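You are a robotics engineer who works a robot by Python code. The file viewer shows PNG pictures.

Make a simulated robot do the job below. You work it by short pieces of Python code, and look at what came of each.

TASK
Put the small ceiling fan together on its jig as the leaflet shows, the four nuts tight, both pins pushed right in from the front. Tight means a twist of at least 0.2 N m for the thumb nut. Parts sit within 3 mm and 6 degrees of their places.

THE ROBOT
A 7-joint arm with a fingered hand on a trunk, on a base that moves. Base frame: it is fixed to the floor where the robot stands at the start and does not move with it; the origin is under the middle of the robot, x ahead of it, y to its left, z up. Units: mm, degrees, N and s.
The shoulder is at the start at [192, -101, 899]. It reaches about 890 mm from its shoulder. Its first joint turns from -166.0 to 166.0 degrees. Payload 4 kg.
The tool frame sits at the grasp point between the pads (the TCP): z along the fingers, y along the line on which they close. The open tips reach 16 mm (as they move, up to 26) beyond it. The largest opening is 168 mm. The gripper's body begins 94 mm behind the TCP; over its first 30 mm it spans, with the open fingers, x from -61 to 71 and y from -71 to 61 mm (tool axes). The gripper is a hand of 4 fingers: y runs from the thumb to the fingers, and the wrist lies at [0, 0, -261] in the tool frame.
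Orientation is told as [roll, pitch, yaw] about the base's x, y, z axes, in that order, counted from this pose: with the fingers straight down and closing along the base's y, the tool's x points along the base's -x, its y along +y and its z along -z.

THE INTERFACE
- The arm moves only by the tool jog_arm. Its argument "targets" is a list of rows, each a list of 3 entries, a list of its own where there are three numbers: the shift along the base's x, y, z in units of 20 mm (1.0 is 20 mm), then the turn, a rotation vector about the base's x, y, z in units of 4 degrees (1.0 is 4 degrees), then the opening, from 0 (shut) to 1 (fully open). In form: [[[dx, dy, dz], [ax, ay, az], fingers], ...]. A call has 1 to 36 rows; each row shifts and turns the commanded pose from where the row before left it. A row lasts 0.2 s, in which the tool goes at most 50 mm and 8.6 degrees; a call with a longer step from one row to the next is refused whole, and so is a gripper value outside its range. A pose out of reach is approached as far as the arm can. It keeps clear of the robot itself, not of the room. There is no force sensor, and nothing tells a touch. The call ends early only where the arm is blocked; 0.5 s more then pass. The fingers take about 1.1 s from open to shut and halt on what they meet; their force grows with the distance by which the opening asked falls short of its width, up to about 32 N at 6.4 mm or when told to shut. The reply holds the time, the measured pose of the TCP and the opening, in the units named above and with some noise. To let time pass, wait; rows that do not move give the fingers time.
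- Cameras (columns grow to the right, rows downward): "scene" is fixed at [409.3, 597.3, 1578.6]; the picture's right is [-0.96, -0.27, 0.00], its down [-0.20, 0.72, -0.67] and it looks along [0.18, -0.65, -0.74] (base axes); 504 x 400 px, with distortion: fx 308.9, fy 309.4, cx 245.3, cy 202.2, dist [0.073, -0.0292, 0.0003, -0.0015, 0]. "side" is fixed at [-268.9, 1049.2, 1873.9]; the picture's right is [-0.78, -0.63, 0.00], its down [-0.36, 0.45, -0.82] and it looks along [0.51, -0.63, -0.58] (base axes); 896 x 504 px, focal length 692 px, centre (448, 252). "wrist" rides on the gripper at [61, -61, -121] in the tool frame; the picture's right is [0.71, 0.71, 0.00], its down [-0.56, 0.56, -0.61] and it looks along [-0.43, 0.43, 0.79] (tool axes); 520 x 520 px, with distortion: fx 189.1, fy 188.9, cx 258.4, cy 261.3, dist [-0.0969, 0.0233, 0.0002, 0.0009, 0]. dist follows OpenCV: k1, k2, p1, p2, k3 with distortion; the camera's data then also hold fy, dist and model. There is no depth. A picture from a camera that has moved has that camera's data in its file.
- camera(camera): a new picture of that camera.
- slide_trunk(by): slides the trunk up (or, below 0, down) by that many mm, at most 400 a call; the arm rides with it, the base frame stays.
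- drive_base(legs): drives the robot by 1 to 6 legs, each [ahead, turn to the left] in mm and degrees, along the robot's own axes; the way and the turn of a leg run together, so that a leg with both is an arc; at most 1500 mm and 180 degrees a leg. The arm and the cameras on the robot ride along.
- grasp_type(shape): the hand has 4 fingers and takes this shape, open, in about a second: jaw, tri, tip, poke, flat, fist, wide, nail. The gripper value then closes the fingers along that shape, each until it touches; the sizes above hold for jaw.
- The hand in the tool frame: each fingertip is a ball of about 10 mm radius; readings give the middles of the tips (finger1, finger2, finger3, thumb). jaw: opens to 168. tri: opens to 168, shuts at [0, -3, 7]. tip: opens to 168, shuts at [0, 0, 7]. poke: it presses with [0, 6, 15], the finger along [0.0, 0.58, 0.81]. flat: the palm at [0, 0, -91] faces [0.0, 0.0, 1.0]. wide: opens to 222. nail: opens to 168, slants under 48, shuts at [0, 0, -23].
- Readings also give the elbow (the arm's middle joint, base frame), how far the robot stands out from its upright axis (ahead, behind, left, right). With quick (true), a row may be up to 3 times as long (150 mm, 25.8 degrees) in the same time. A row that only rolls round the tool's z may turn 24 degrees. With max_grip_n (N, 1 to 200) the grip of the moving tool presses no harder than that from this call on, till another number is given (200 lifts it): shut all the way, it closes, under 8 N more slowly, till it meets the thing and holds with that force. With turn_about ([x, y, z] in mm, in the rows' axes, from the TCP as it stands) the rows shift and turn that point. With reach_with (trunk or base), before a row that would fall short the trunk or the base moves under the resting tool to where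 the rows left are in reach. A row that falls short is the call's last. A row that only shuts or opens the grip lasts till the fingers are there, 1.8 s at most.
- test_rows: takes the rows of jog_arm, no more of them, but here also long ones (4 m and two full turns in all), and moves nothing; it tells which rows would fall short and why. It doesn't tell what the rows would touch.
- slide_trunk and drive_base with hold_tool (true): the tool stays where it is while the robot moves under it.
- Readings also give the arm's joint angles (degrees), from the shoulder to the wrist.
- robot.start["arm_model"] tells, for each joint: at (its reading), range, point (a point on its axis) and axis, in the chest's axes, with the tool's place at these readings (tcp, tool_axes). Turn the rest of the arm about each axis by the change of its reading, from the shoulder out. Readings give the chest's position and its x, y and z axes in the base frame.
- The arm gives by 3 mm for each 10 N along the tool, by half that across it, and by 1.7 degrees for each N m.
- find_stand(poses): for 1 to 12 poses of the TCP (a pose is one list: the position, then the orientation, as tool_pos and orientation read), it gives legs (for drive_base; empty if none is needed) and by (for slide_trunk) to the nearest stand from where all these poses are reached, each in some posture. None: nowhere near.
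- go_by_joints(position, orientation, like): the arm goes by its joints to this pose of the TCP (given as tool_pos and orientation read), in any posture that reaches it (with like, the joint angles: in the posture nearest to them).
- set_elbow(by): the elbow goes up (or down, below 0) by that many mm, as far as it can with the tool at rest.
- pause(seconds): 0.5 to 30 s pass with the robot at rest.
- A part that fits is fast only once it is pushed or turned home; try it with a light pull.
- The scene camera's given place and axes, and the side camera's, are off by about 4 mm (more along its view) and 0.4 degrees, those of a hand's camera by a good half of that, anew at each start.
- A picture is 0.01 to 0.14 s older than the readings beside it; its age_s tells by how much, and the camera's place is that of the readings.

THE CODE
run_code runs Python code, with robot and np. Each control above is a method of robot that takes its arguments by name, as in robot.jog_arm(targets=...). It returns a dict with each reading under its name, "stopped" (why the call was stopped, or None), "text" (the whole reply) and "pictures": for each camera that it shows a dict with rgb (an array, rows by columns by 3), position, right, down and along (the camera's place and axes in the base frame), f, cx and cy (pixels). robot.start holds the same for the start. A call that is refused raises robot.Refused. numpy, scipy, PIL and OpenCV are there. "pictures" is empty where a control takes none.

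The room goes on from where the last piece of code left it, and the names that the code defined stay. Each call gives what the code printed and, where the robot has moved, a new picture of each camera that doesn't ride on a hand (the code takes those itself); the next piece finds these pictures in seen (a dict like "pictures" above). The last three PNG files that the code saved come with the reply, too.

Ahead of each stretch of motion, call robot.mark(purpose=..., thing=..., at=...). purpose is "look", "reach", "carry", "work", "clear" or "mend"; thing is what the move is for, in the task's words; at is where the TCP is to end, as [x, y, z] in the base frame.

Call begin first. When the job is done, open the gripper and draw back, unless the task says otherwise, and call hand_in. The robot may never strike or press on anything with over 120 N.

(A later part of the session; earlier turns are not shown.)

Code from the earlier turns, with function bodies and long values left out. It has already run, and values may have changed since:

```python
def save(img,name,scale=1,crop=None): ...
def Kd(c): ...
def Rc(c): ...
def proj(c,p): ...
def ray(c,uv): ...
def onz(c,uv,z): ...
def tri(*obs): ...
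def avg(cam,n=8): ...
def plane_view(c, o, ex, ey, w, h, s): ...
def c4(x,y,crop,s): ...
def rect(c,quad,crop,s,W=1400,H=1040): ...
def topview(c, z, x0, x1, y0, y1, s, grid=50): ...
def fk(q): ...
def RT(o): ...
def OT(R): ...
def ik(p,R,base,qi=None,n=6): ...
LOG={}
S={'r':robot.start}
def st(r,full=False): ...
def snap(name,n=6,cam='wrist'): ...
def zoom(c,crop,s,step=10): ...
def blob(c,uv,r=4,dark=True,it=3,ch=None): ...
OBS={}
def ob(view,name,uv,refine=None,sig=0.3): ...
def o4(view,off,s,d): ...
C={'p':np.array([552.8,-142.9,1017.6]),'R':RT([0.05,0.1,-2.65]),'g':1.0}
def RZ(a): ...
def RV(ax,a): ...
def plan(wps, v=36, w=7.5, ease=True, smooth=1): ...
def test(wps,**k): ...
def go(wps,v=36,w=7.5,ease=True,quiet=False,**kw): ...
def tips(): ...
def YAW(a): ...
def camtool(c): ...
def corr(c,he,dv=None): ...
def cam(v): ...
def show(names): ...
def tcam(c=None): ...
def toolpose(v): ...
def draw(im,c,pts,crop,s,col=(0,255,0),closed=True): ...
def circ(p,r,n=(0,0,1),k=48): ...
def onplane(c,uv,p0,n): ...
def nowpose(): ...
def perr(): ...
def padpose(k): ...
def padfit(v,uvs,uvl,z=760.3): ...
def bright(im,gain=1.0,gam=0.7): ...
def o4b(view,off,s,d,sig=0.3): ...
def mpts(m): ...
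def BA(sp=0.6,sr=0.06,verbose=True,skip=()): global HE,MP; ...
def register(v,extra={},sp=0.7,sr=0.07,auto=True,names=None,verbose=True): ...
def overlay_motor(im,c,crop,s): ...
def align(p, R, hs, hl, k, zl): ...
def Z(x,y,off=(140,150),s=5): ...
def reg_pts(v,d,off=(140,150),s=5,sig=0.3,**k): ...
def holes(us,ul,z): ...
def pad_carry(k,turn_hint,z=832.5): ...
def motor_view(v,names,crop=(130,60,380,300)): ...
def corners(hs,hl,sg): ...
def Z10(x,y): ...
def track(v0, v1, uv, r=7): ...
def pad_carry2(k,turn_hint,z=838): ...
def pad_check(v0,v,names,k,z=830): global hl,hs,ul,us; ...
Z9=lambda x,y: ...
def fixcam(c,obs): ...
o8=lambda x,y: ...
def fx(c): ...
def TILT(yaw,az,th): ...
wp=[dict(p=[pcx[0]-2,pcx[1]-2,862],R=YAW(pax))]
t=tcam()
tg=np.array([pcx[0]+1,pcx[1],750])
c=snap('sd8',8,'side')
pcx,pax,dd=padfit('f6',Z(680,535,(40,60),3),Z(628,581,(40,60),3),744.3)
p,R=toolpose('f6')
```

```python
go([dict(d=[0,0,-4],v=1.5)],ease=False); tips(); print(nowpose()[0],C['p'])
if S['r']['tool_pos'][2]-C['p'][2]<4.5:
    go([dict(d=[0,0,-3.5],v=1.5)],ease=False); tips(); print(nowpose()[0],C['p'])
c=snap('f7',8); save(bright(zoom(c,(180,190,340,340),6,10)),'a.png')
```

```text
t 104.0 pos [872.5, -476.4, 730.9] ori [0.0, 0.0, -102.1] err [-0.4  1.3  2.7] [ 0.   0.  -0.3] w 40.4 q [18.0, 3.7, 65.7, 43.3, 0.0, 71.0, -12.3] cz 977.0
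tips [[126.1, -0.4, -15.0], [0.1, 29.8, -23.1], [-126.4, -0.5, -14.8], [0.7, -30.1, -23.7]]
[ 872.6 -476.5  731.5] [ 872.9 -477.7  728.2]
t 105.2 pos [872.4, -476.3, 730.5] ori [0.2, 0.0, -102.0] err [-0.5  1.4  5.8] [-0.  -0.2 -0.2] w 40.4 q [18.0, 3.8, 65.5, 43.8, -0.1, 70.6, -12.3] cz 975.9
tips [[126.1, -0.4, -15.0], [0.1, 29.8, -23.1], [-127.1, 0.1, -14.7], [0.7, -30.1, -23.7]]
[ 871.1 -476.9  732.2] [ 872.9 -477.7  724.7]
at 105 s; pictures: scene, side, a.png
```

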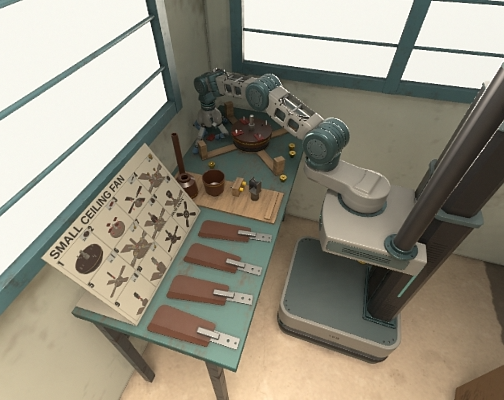

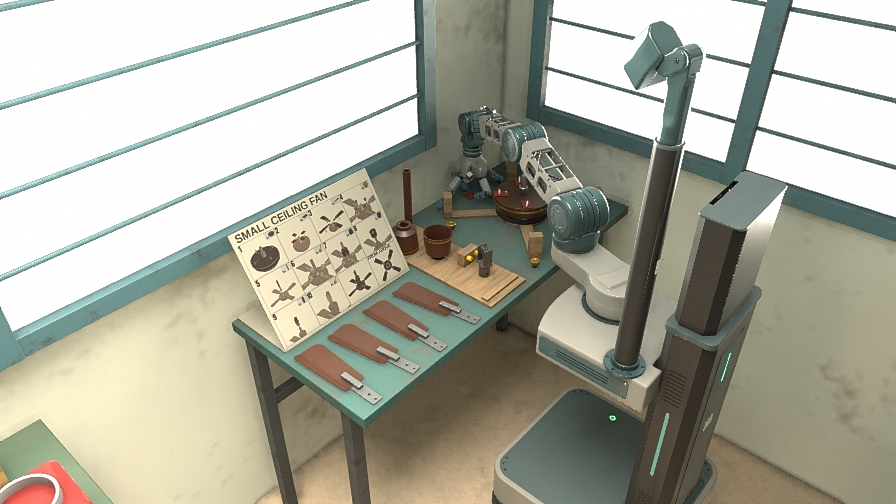

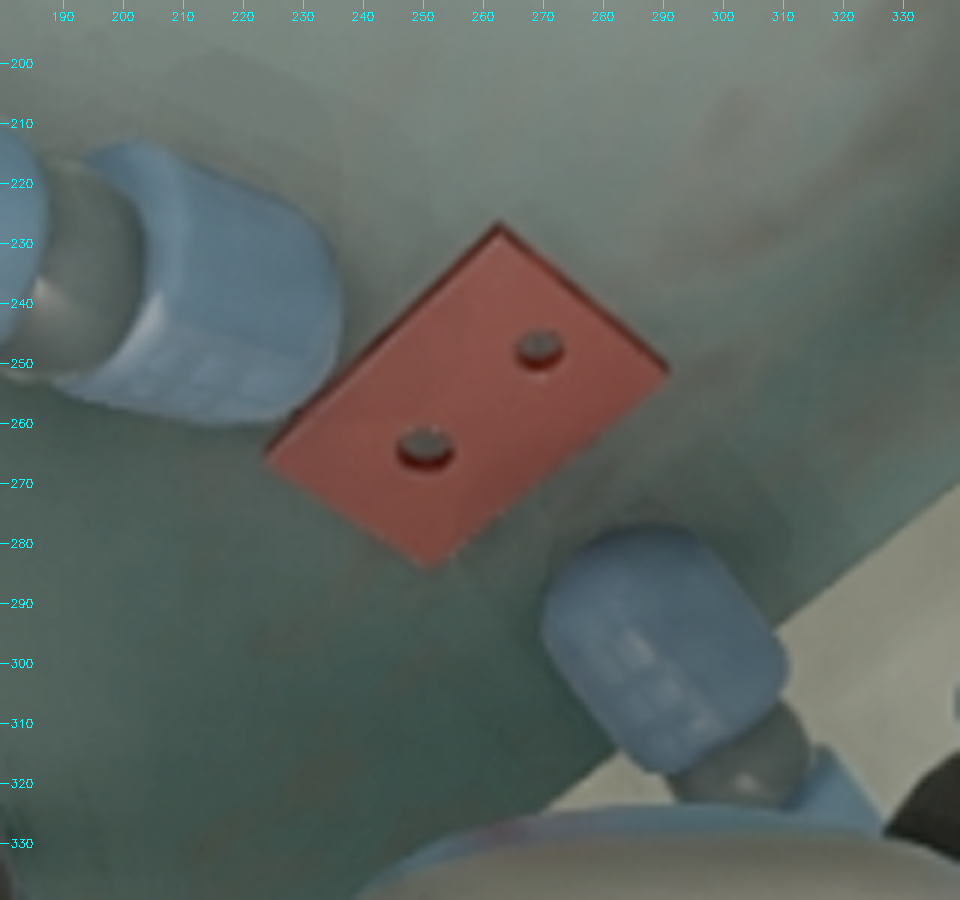

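```python
t=tcam(); Z6=lambda x,y: Z(x,y,(180,190),6)
for z in (-16,-14,-12,-10,-8):
    a_,b_=holes(Z6(539,349),Z6(425,449),z); cs=[onplane(t,Z6(*q),(0,0,z),(0,0,1)) for q in [(500,232),(671,376),(429,573),(263,462)]]
    print(z,np.linalg.norm(a_-b_).round(2),[np.linalg.norm(cs[i]-cs[(i+1)%4]).round(2) for i in range(4)],np.mean(cs,0))
o4b('f4',(130,100),4,{'ys':(560,368),'yl':(482,380)}); o4b('f5',(60,100),3,{'ys':(619,278),'yl':(586,310)}); o4b('f6',(40,60),3,{'ys':(680,535),'yl':(628,581)}); o4b('f7',(180,190),6,{'ys':(539,349),'yl':(425,449)})
for n in ('ys','yl'): print(n,*tri(*[(cam(v),uv) for v,(uv,s) in OBS[n].items()]))
crop=(180,190,340,340); t=tcam(LOG['f7']); im=bright(zoom(t,crop,6,10))
for p in [(0,30,-23.3),(0,-30,-23.3)]:
    draw(im,t,circ(p,10,np.array(p)-t['position']),crop,6)
save(im,'a.png')
```

```text
-16 19.32 [np.float64(26.8), np.float64(42.15), np.float64(27.09), np.float64(41.66)] [  2.8  -1.5 -16. ]
-14 19.68 [np.float64(27.32), np.float64(42.96), np.float64(27.61), np.float64(42.45)] [  1.7  -0.5 -14. ]
-12 20.05 [np.float64(27.83), np.float64(43.76), np.float64(28.12), np.float64(43.25)] [  0.6   0.6 -12. ]
-10 20.42 [np.float64(28.34), np.float64(44.57), np.float64(28.64), np.float64(44.05)] [ -0.5   1.7 -10. ]
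-8 20.79 [np.float64(28.85), np.float64(45.38), np.float64(29.16), np.float64(44.84)] [-1.6  2.8 -8. ]
ys [ 875.6 -463.9  741.7] [0.9, 0.9, 1.2, 0.8]
yl [ 872.1 -483.7  742.1] [0.8, 0.7, 0.9, 0.8]
at 105 s; pictures: a.png
```

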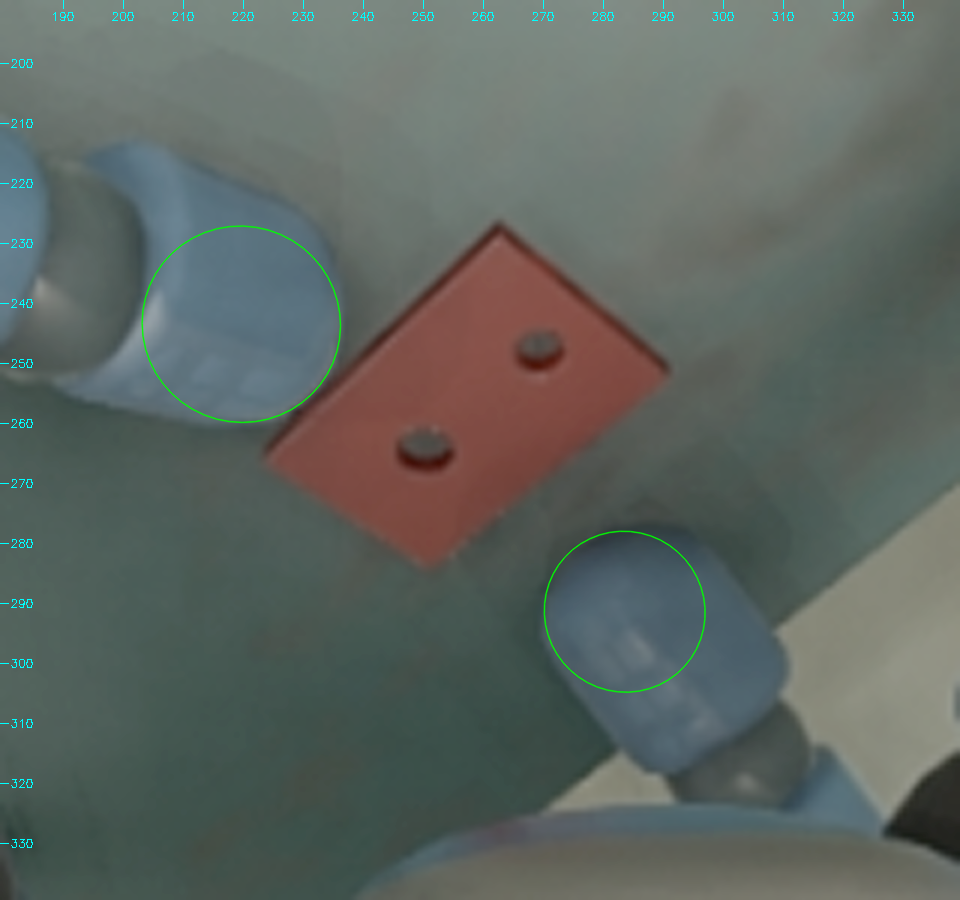

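```python
go([dict(g=0)],ease=False,max_grip_n=5); tips()
c=snap('f8',8); save(bright(zoom(c,(180,190,340,340),6,10)),'a.png')
```

```text
t 106.7 pos [872.7, -475.2, 731.1] ori [0.3, 0.2, -102.0] err [-0.2  2.5  6.4] [ 0.1 -0.3 -0.2] w 0.0 q [18.0, 3.9, 65.6, 43.7, -0.6, 70.6, -12.0] cz 975.9
tips [[126.8, 0.1, -16.7], [0.3, 9.8, -24.0], [-128.3, -0.4, -16.8], [-0.2, -7.4, -23.2]]
at 107 s; pictures: scene, side, a.png
```

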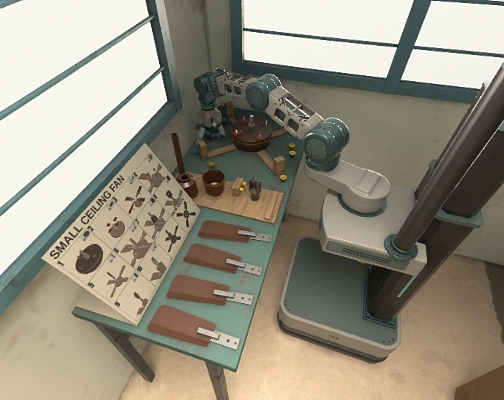

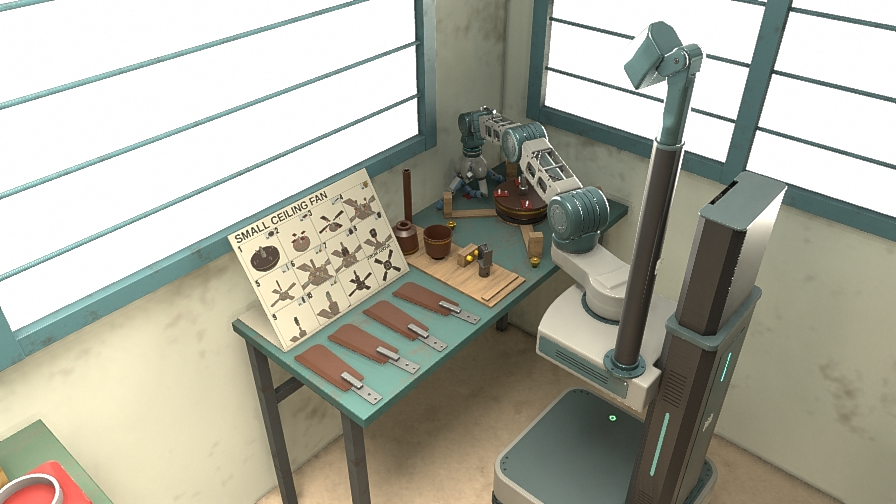

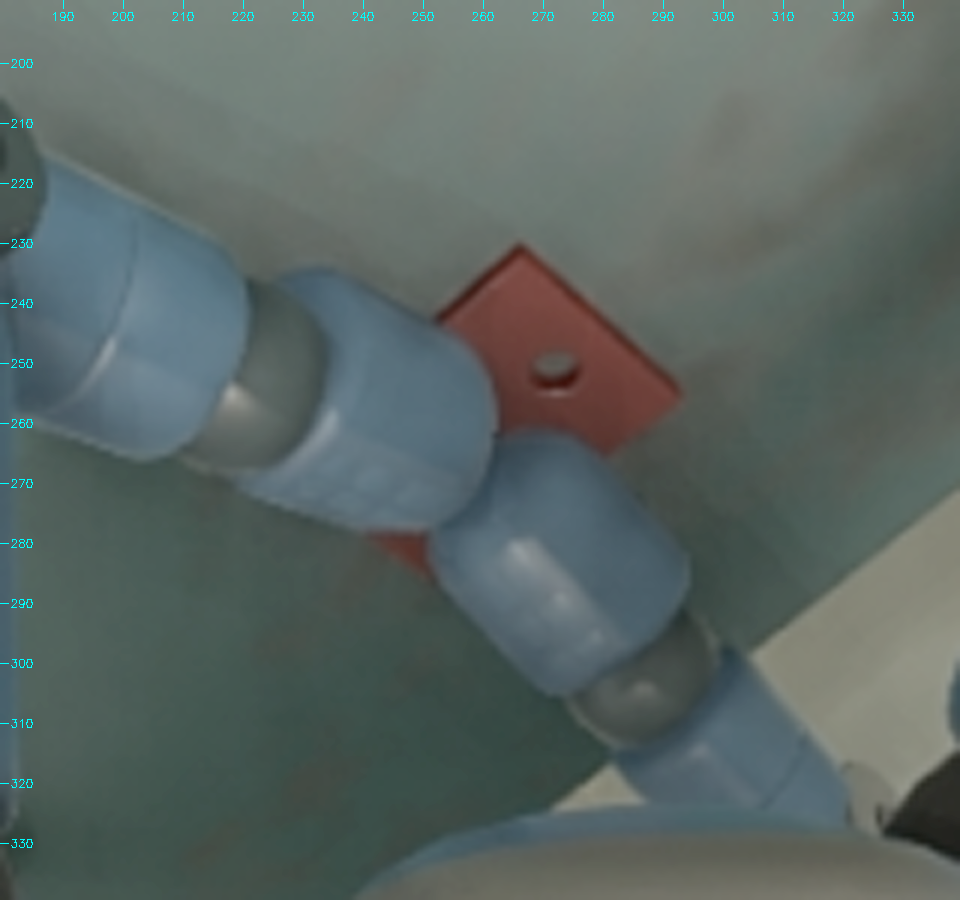

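```python
go([dict(g=42,n=1),dict(n=1)],ease=False); tips()
go([dict(d=[2,-0.4,-1.5],turn=2,n=2),dict(d=[0,0,-1.5],turn=-2,n=2)],ease=False); tips(); print(nowpose()[0],C['p'])
c=snap('f9',8); save(bright(zoom(c,(180,190,340,340),6,10)),'a.png')
```

```text
t 108.3 pos [872.0, -475.3, 731.3] ori [-0.1, -0.1, -102.0] err [-0.9  2.4  6.6] [-0.1  0.1 -0.2] w 44.3 q [18.0, 3.6, 66.0, 42.8, 0.3, 71.4, -12.6] cz 975.9
tips [[127.0, 0.3, -15.1], [0.1, 29.7, -22.5], [-127.2, 0.1, -15.4], [0.0, -34.5, -22.3]]
t 109.6 pos [874.2, -476.0, 731.6] ori [0.4, 0.2, -101.8] err [-0.7  2.1  9.9] [ 0.1 -0.4 -0. ] w 40.5 q [18.0, 3.7, 66.4, 42.2, -0.5, 71.1, -12.1] cz 976.3
tips [[126.7, 0.0, -14.2], [0.1, 29.7, -22.5], [-127.2, 0.1, -15.4], [-0.2, -29.5, -22.9]]
[ 874.  -476.3  731.9] [ 874.9 -478.1  721.7]
at 110 s; pictures: scene, side, a.png
```

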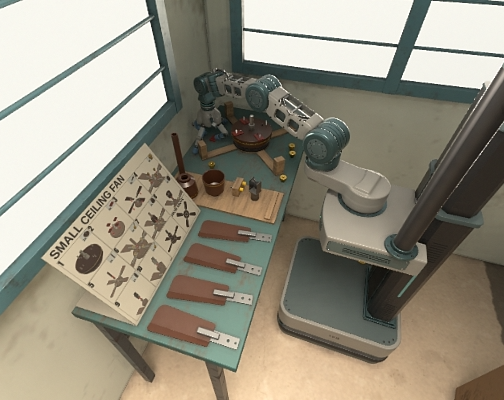

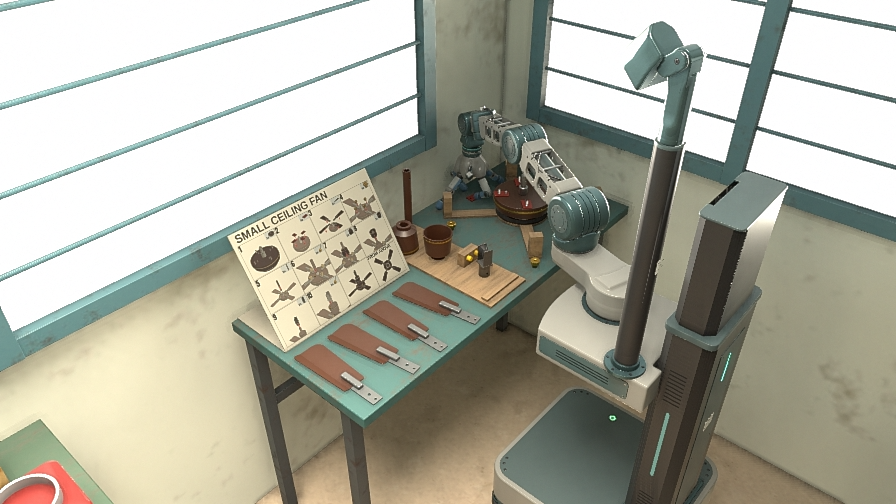

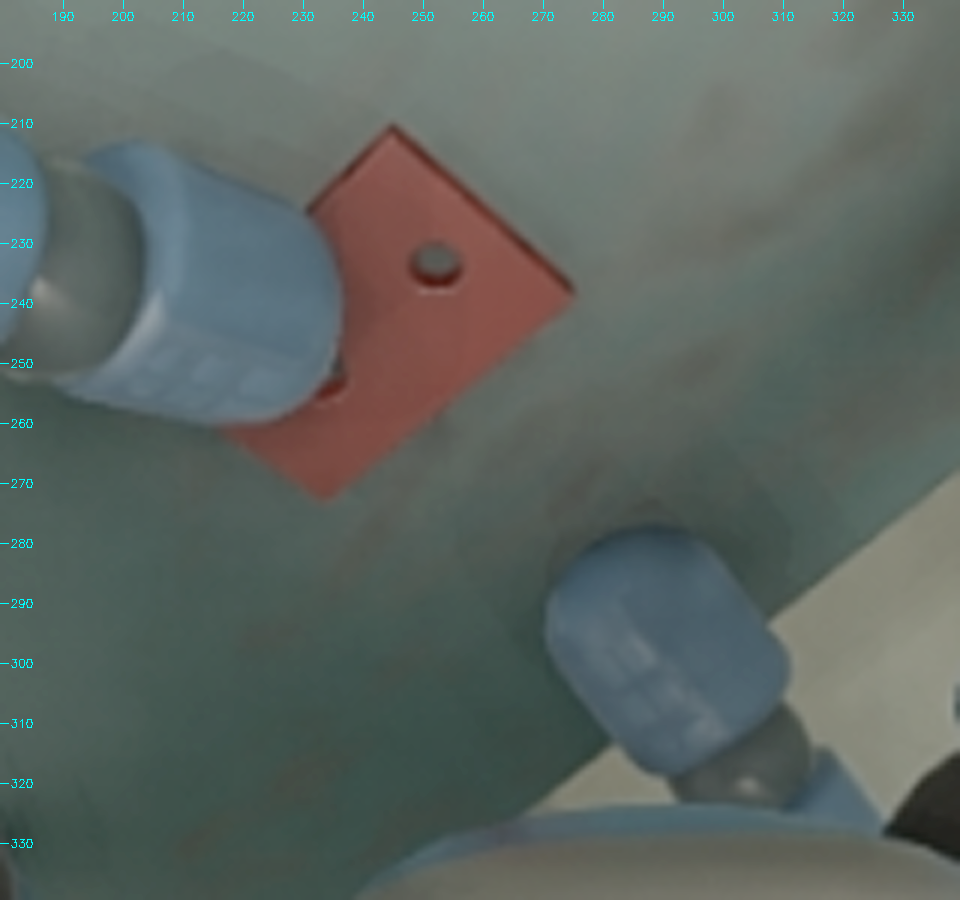

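```python
go([dict(d=[0,0,22],v=8),dict(d=[-10,2,118],v=30)])
c=snap('g1',6)
st(robot.grasp_type(shape='tip'),True); C['g']=1.0
c=snap('g2',6); save(bright(zoom(c,(180,120,340,280),6,10)),'a.png')
```

```text
t 111.8 pos [865.4, -473.7, 861.5] ori [0.1, 0.0, -101.9] err [ 0.5  2.4 -0.2] [-0.  -0.1 -0.1] w 42.0 q [19.0, 2.7, 57.4, 32.6, -1.0, 89.8, -11.4] cz 976.7
t 112.7 pos [865.4, -473.7, 861.3] ori [0.1, 0.0, -101.9] w 166.9 q [19.0, 2.6, 57.6, 32.4, -1.0, 89.9, -11.3] stopped None
tips [[123.8, 0.2, -13.3], [0.0, 91.6, 7.4], [-124.4, -0.2, -12.3], [-0.3, -91.2, 6.3]] base [168.5, -192.3, -2.7] chest [169.7, -193.3, 976.8]
at 113 s; pictures: scene, side, a.png
```

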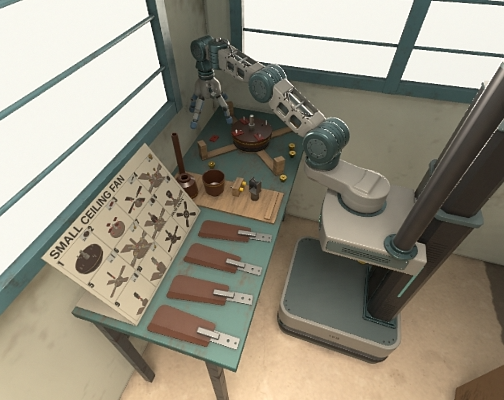

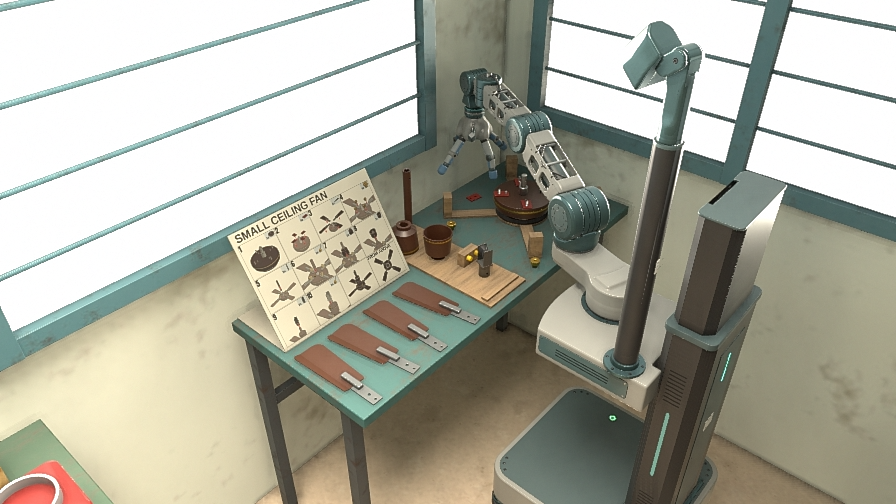

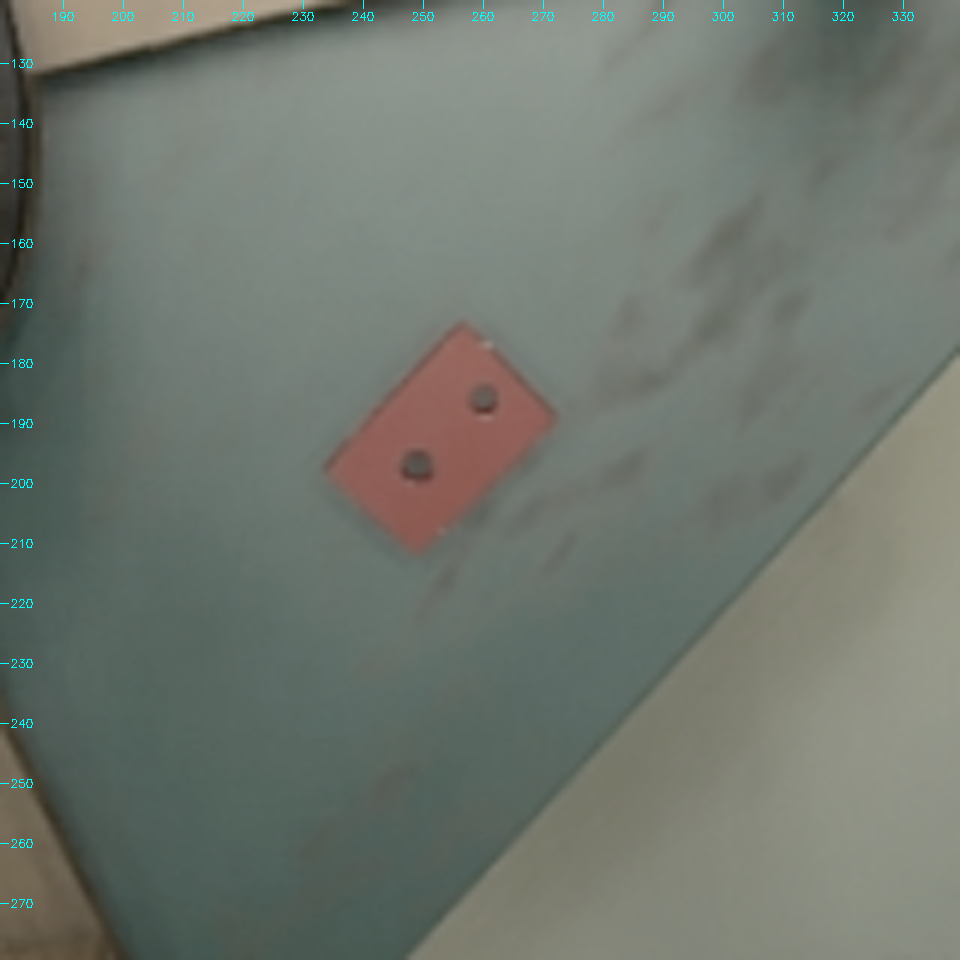

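```python
pcx,pax,dd=padfit('g2',Z(483,400,(180,120),6),Z(417,467,(180,120),6),742); print(pcx,pax,dd)
p,R=toolpose('g2'); print(p,p-C['p'])
gp=pcx+RZ(pax)@[-4,0,0]
print('spare1',gp+RZ(pax)@[-124,0,0])
ya=pax-2
go([dict(d=[(gp-p)[0],(gp-p)[1],-5],turn=ya-OT(R)[2],g=28,n=4),dict(d=[0,0,772-p[2]+5],v=22),dict(n=2)]); tips()
c=snap('g3',8); save(bright(zoom(c,(180,170,340,310),6,10)),'a.png')
c=snap('sd9',8,'side'); save(bright(zoom(c,(410,120,550,230),8)),'b.png')
```

```text
[ 858.1 -473.1  742. ] -101.5370256985285 20.028008963903222
[ 864.3 -474.6  861.5] [-0.6  1.5 -0.2]
spare1 [ 883.7 -347.7  742. ]
t 115.6 pos [858.2, -467.9, 770.9] ori [0.1, 0.0, -103.5] err [-1.3  2.8 -1.3] [-0.  -0.1 -0.1] w 29.7 q [-9.1, 41.0, 78.2, 11.6, -19.4, 90.1, -1.7] cz 977.6
tips [[122.4, 0.3, -12.0], [-0.4, 22.7, 6.9], [-120.1, -0.3, -10.0], [-0.3, -21.6, 6.4]]
at 116 s; pictures: scene, side, a.png, b.png
```

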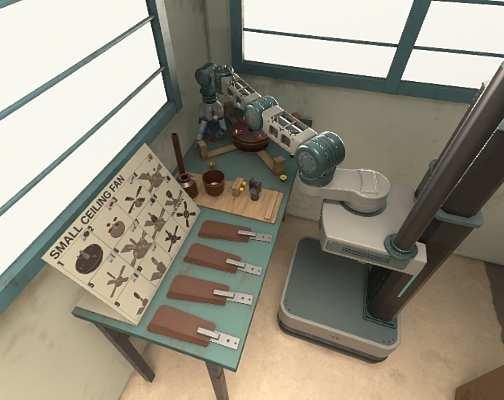

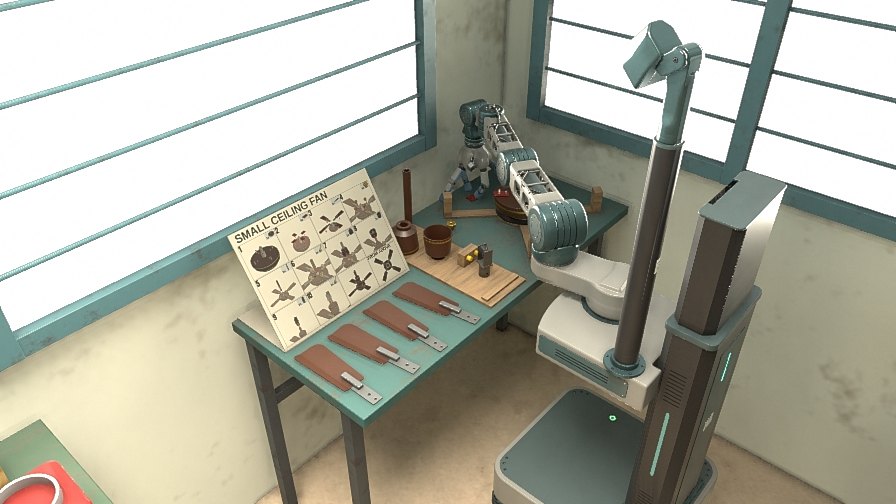

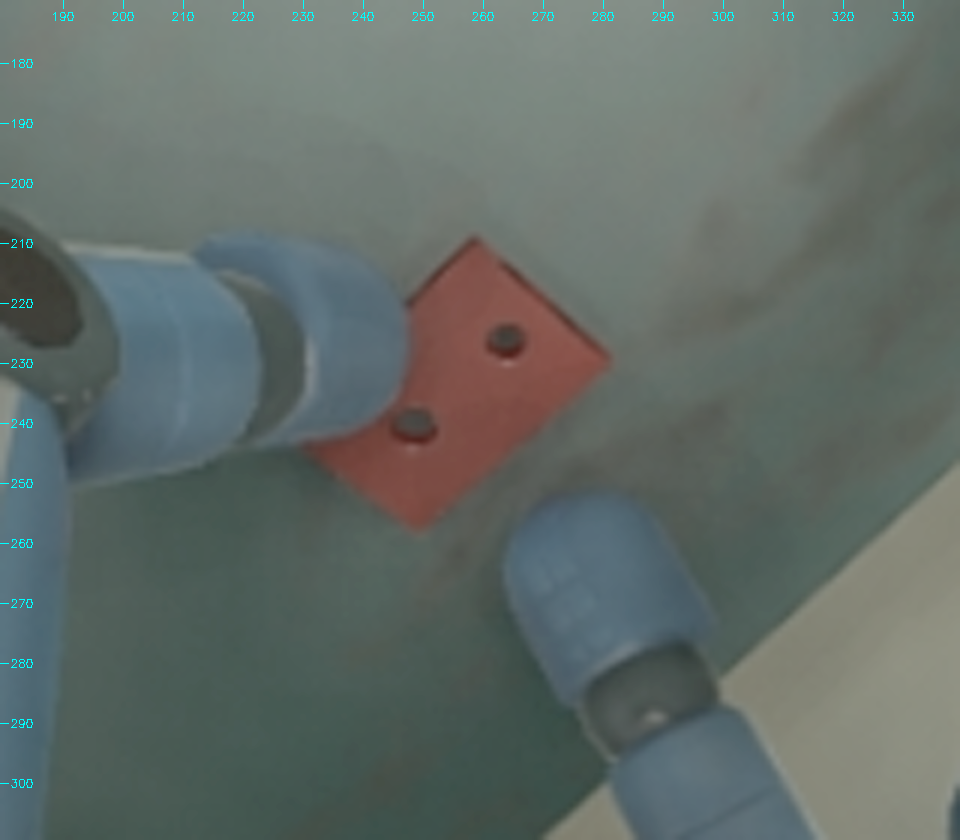

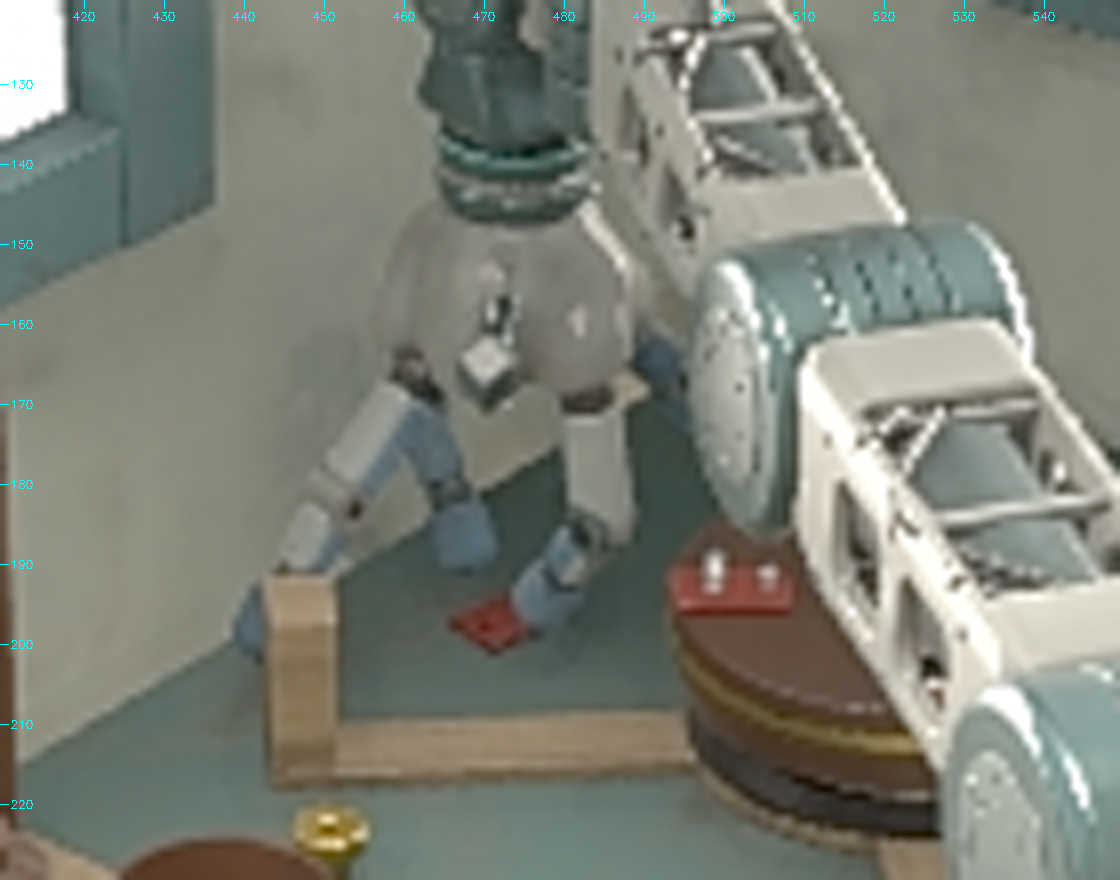

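```python
Z6=lambda x,y: Z(x,y,(180,170),6)
pcx,pax,dd=padfit('g3',Z6(506,341),Z6(414,426),742); print(pcx,pax,dd)
p,R=toolpose('g3'); print(p,p-C['p'])
gp=pcx+RZ(pax)@[-4,0,0]
go([dict(d=[(gp-p)[0],(gp-p)[1],-7],v=5),dict(d=[0,0,757.6-p[2]+7],v=2.5),dict(n=1)],ease=False); tips(); print(nowpose()[0],C['p'])
c=snap('g4',6); save(bright(zoom(c,(180,170,340,310),6,10)),'a.png')
```

```text
[ 859.4 -472.9  742. ] -101.92929289898663 20.346870712058514
[ 858.5 -468.1  771.8] [-1.   2.5 -0.4]
t 117.0 pos [861.8, -469.0, 756.8] ori [0.1, 0.0, -103.6] err [ 0.5  2.5 -1.2] [-0.  -0.1 -0.2] w 28.4 q [-7.6, 39.0, 81.1, 8.9, -18.8, 89.9, -1.8] cz 977.6
tips [[123.4, -0.3, -13.2], [-0.3, 23.9, 7.0], [-123.9, 0.4, -12.1], [-0.3, -23.8, 5.9]]
[ 861.5 -469.6  758. ] [ 861.3 -471.5  758. ]
at 117 s; pictures: scene, side, a.png
```

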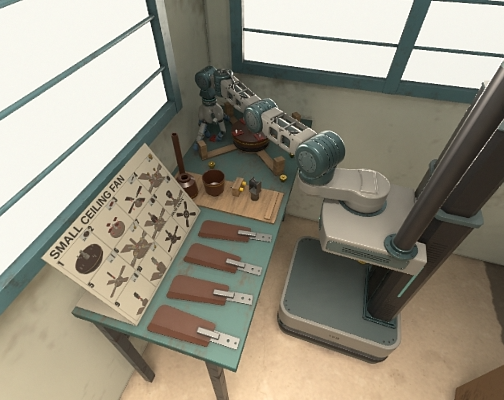

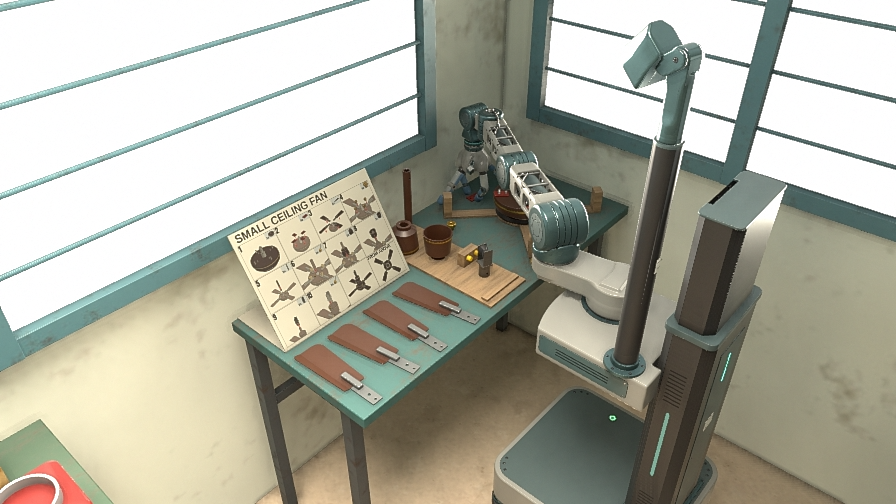

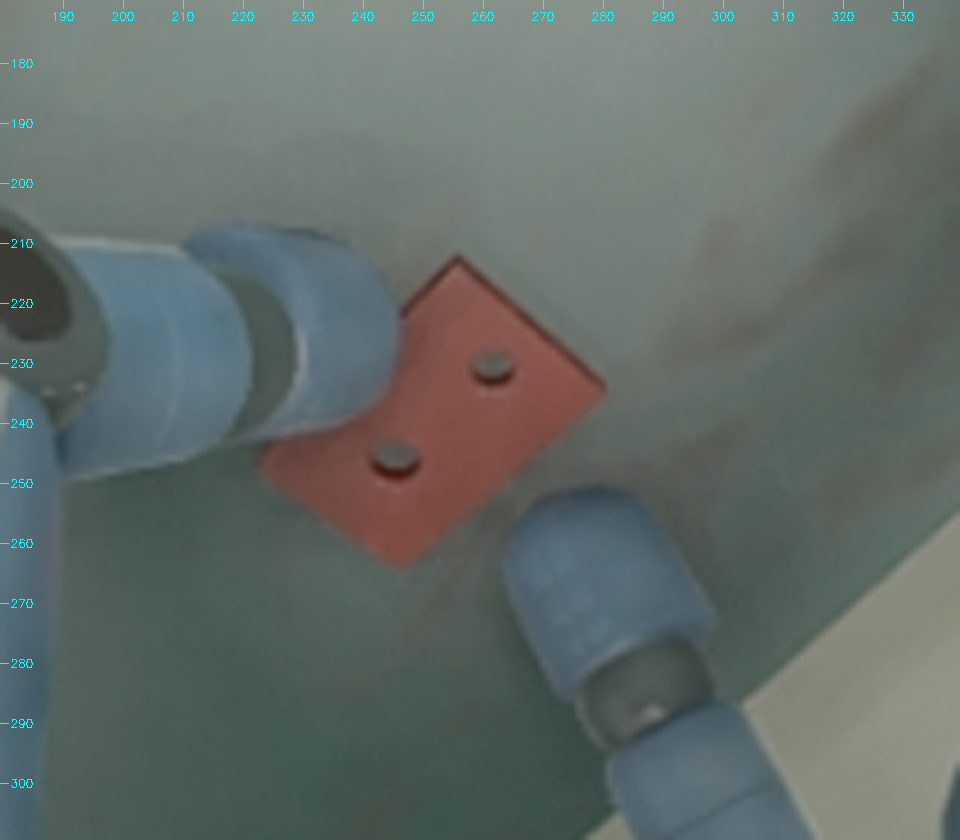

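```python
for z in (14,15.5,17):
    a_,b_=holes(Z6(492,368),Z6(395,460),z); print(z,a_,b_,np.linalg.norm(a_-b_))
a_,b_=holes(Z6(492,368),Z6(395,460),15.5); m=(a_+b_)/2
R=nowpose()[1]
go([dict(d=R@[m[0]+1,m[1],0]+[0,0,-0.5],n=1),dict(d=[0,0,-2.5],v=1.3),dict(n=1)],ease=False); tips(); print(nowpose()[0],C['p'])
c=snap('g5',6); save(bright(zoom(c,(180,170,340,310),6,10)),'a.png')
```

```text
14 [10.1 -3.1 14. ] [-10.   -2.2  14. ] 20.09021105396957
15.5 [ 9.6 -2.5 15.5] [-10.7  -1.6  15.5] 20.31412285362382
17 [ 9.  -1.9 17. ] [-11.5  -1.   17. ] 20.538034653278068
t 117.9 pos [859.6, -469.4, 757.2] ori [0.3, 0.0, -103.3] err [0.2 1.2 2.2] [-0.1 -0.3  0.1] w 29.4 q [-8.5, 40.3, 81.3, 8.6, -19.2, 89.9, -1.8] cz 977.6
tips [[123.4, -0.3, -13.2], [-0.3, 23.9, 7.0], [-123.9, 0.4, -12.1], [-0.3, -23.8, 5.9]]
[ 860.1 -469.2  757.7] [ 859.4 -470.6  755. ]
at 118 s; pictures: scene, side, a.png
```

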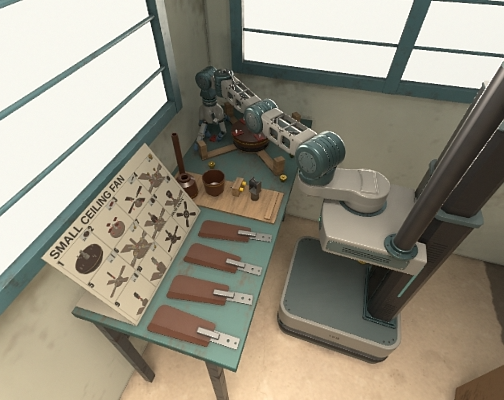

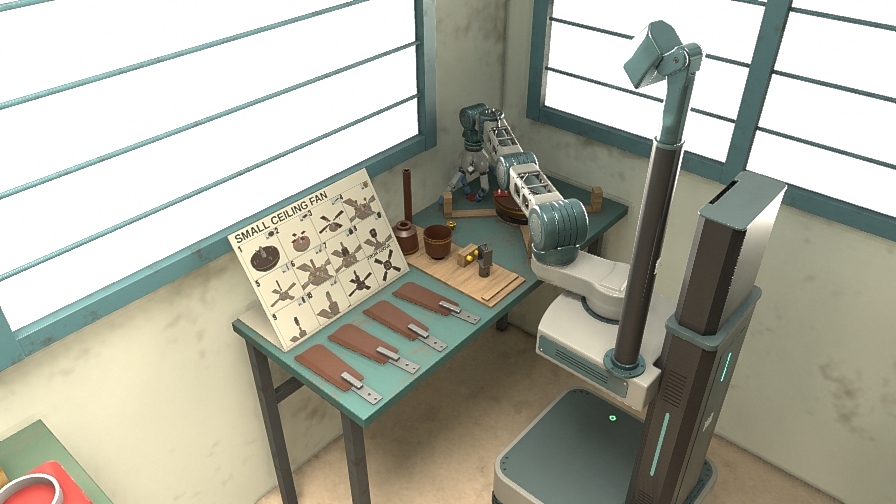

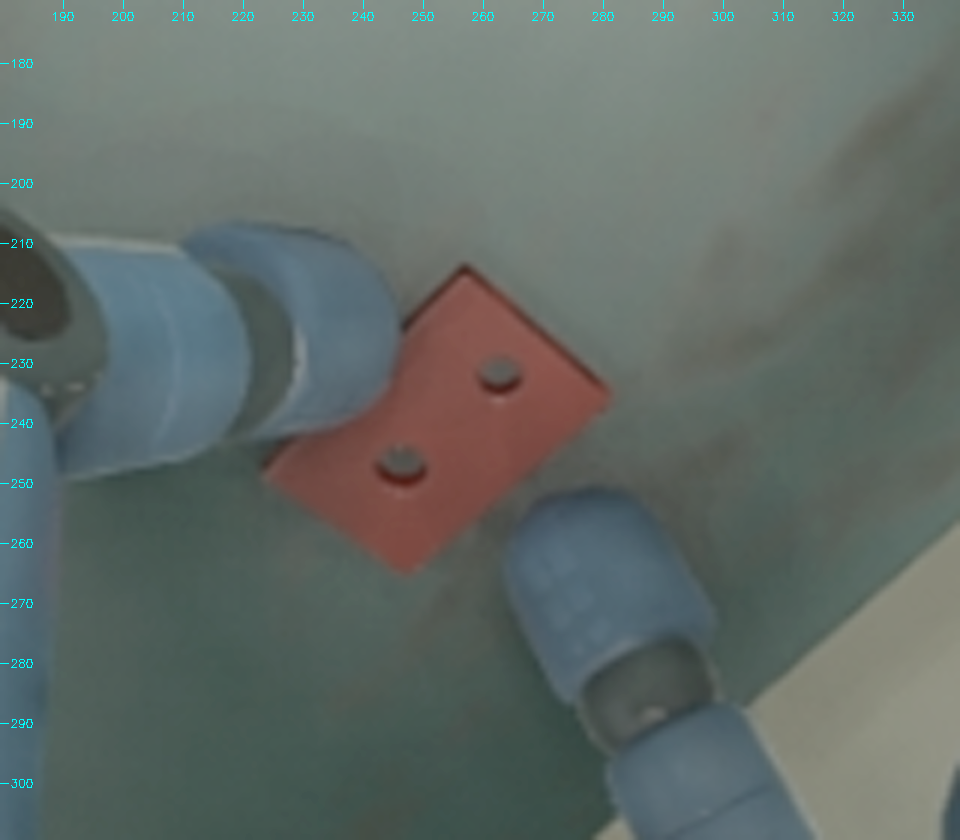

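```python
go([dict(d=[0,0,1.5],n=1)],ease=False,quiet=True)
go([dict(g=0)],ease=False,max_grip_n=5); tips()
c=snap('g6',6); save(bright(zoom(c,(180,170,340,310),6,10)),'a.png')
```

```text
t 119.4 pos [861.0, -467.3, 757.5] ori [0.3, 0.0, -103.5] err [1.6 3.3 1. ] [-0.1 -0.3 -0.1] w 22.8 q [-8.6, 40.3, 81.2, 8.7, -19.2, 89.9, -1.8] cz 977.6
tips [[123.9, -0.3, -12.7], [0.4, 17.2, 5.9], [-123.5, 0.4, -11.5], [0.2, -22.5, 5.9]]
at 119 s; pictures: scene, side, a.png
```

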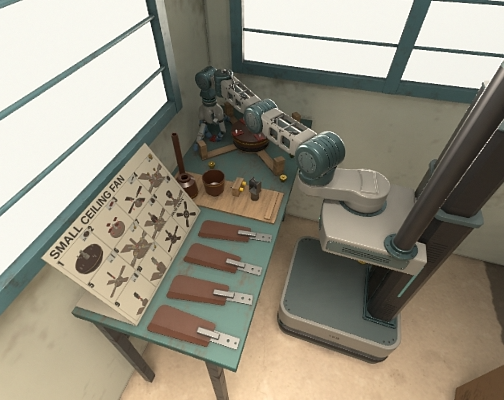

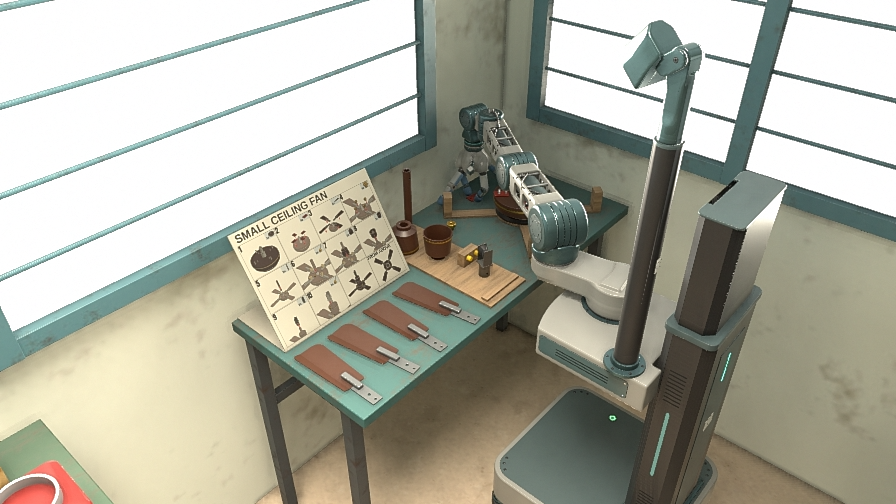

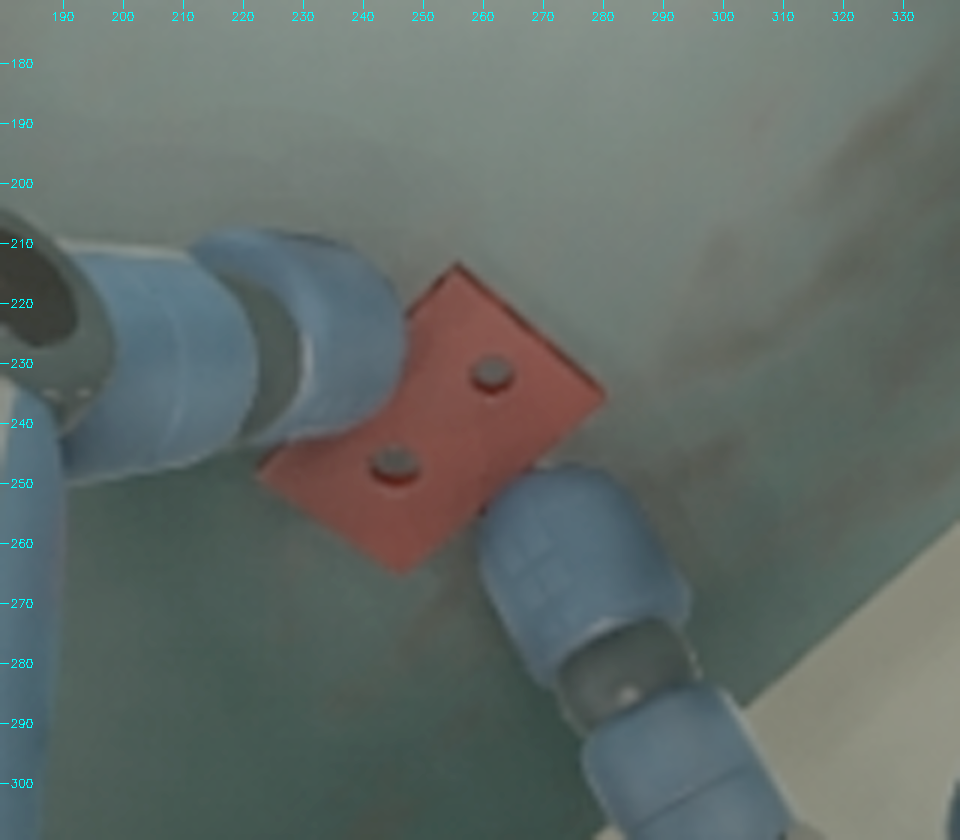

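```python
go([dict(n=3)],ease=False); tips()
c=snap('g7',4); save(bright(zoom(c,(180,170,340,310),6,10)),'a.png')
go([dict(d=[0,0,7],v=2.4)],ease=False); tips()
c=snap('g8',4); save(bright(zoom(c,(180,170,340,310),6,10)),'b.png')
```

```text
t 120.5 pos [859.6, -467.7, 757.0] ori [0.0, 0.0, -103.4] err [0.2 2.9 0.5] [ 0.  0. -0.] w 19.5 q [-8.5, 40.2, 81.3, 8.7, -19.1, 90.1, -1.8] cz 977.6
tips [[109.0, 0.4, -0.7], [0.2, 11.2, 4.0], [-110.7, -0.4, -2.7], [-0.2, -18.5, 5.3]]
t 121.5 pos [858.1, -468.5, 762.6] ori [0.0, 0.0, -103.4] err [-1.3  2.1 -0.9] [ 0.  0. -0.] w 19.3 q [-8.8, 40.7, 80.0, 10.0, -19.3, 89.9, -1.8] cz 977.5
tips [[102.6, 0.1, 3.1], [-0.2, 10.5, 4.0], [-102.2, -0.2, 3.4], [1.1, -18.8, 4.7]]
at 122 s; pictures: scene, side, a.png, b.png
```

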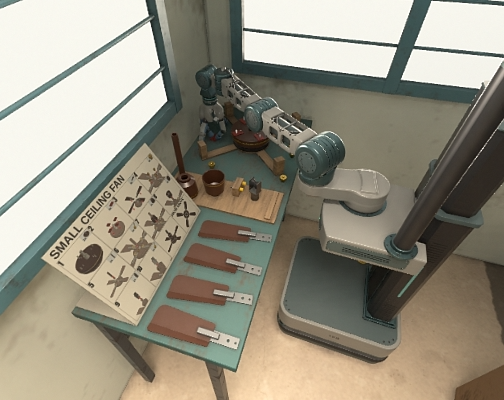

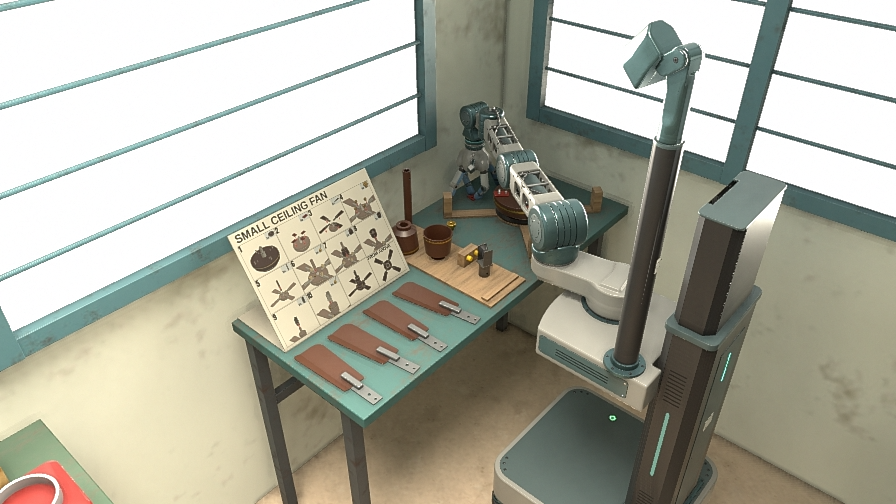

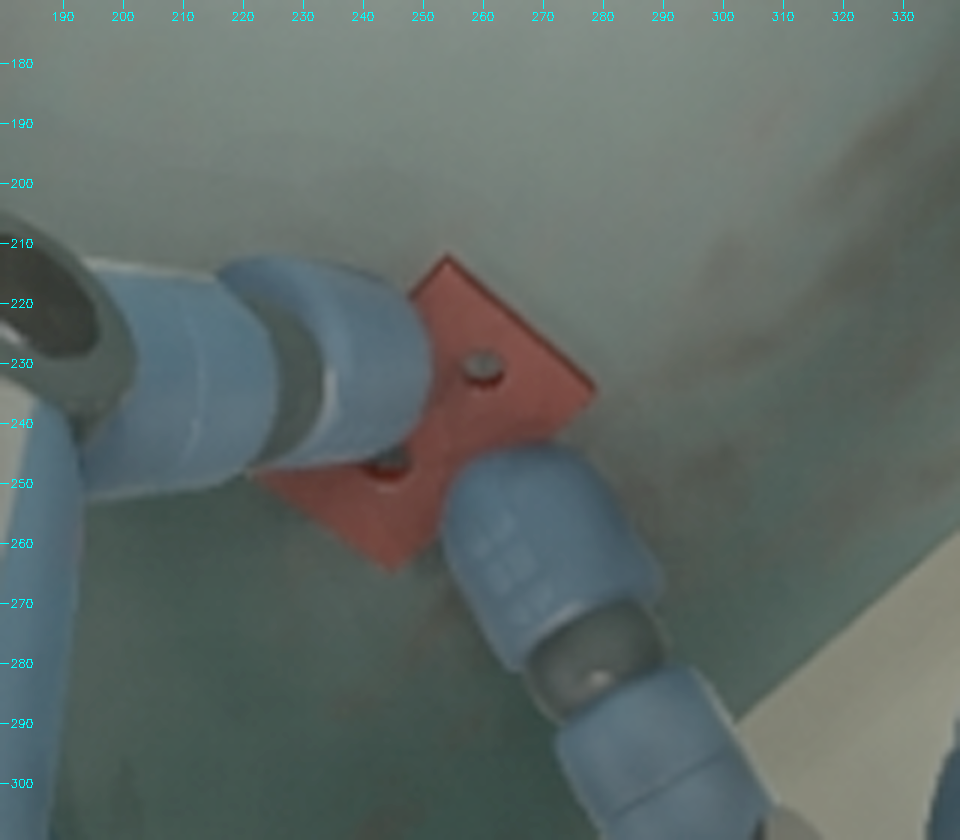

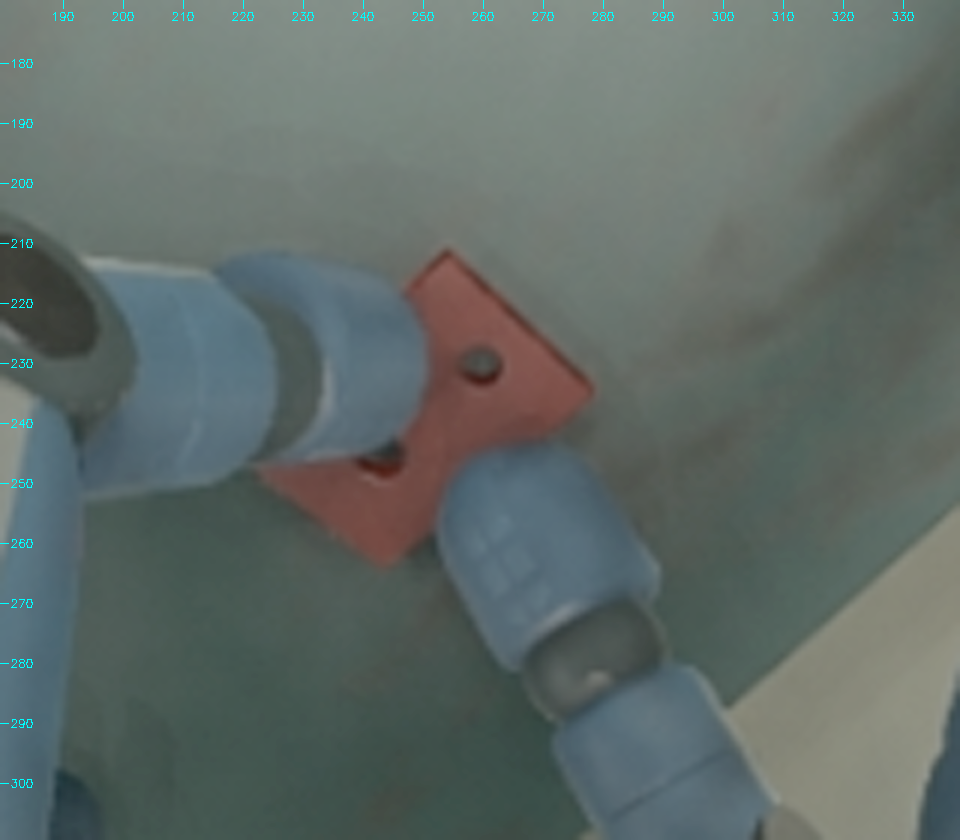

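```python
robot.mark(purpose='carry',thing='red pad',at=[646,-536,834])
go([dict(d=[0,0,24],v=8),dict(d=[-4,0,105],v=28),dict(p=[800,-500,912],v=30),dict(p=[645,-538,912],turn=-33,v=30),dict(p=[645,-538,872],v=16),dict(n=1)]); tips()
c=snap('g9',8); save(bright(zoom(c,(200,190,310,290),10,10)),'a.png'); save(bright(zoom(c,(60,20,460,400),3,20)),'b.png')
```

```text
t 125.6 pos [645.6, -535.4, 871.0] ori [0.0, 0.0, -136.5] err [ 0.6  2.6 -1. ] [ 0.   0.  -0.1] w 19.3 q [18.8, 25.1, 15.7, 98.7, -0.2, 65.6, 0.0] cz 974.4
tips [[102.6, 0.1, 3.1], [-0.2, 10.0, 3.0], [-102.2, -0.2, 3.4], [1.1, -18.8, 4.7]]
at 126 s; pictures: scene, side, a.png, b.png
```

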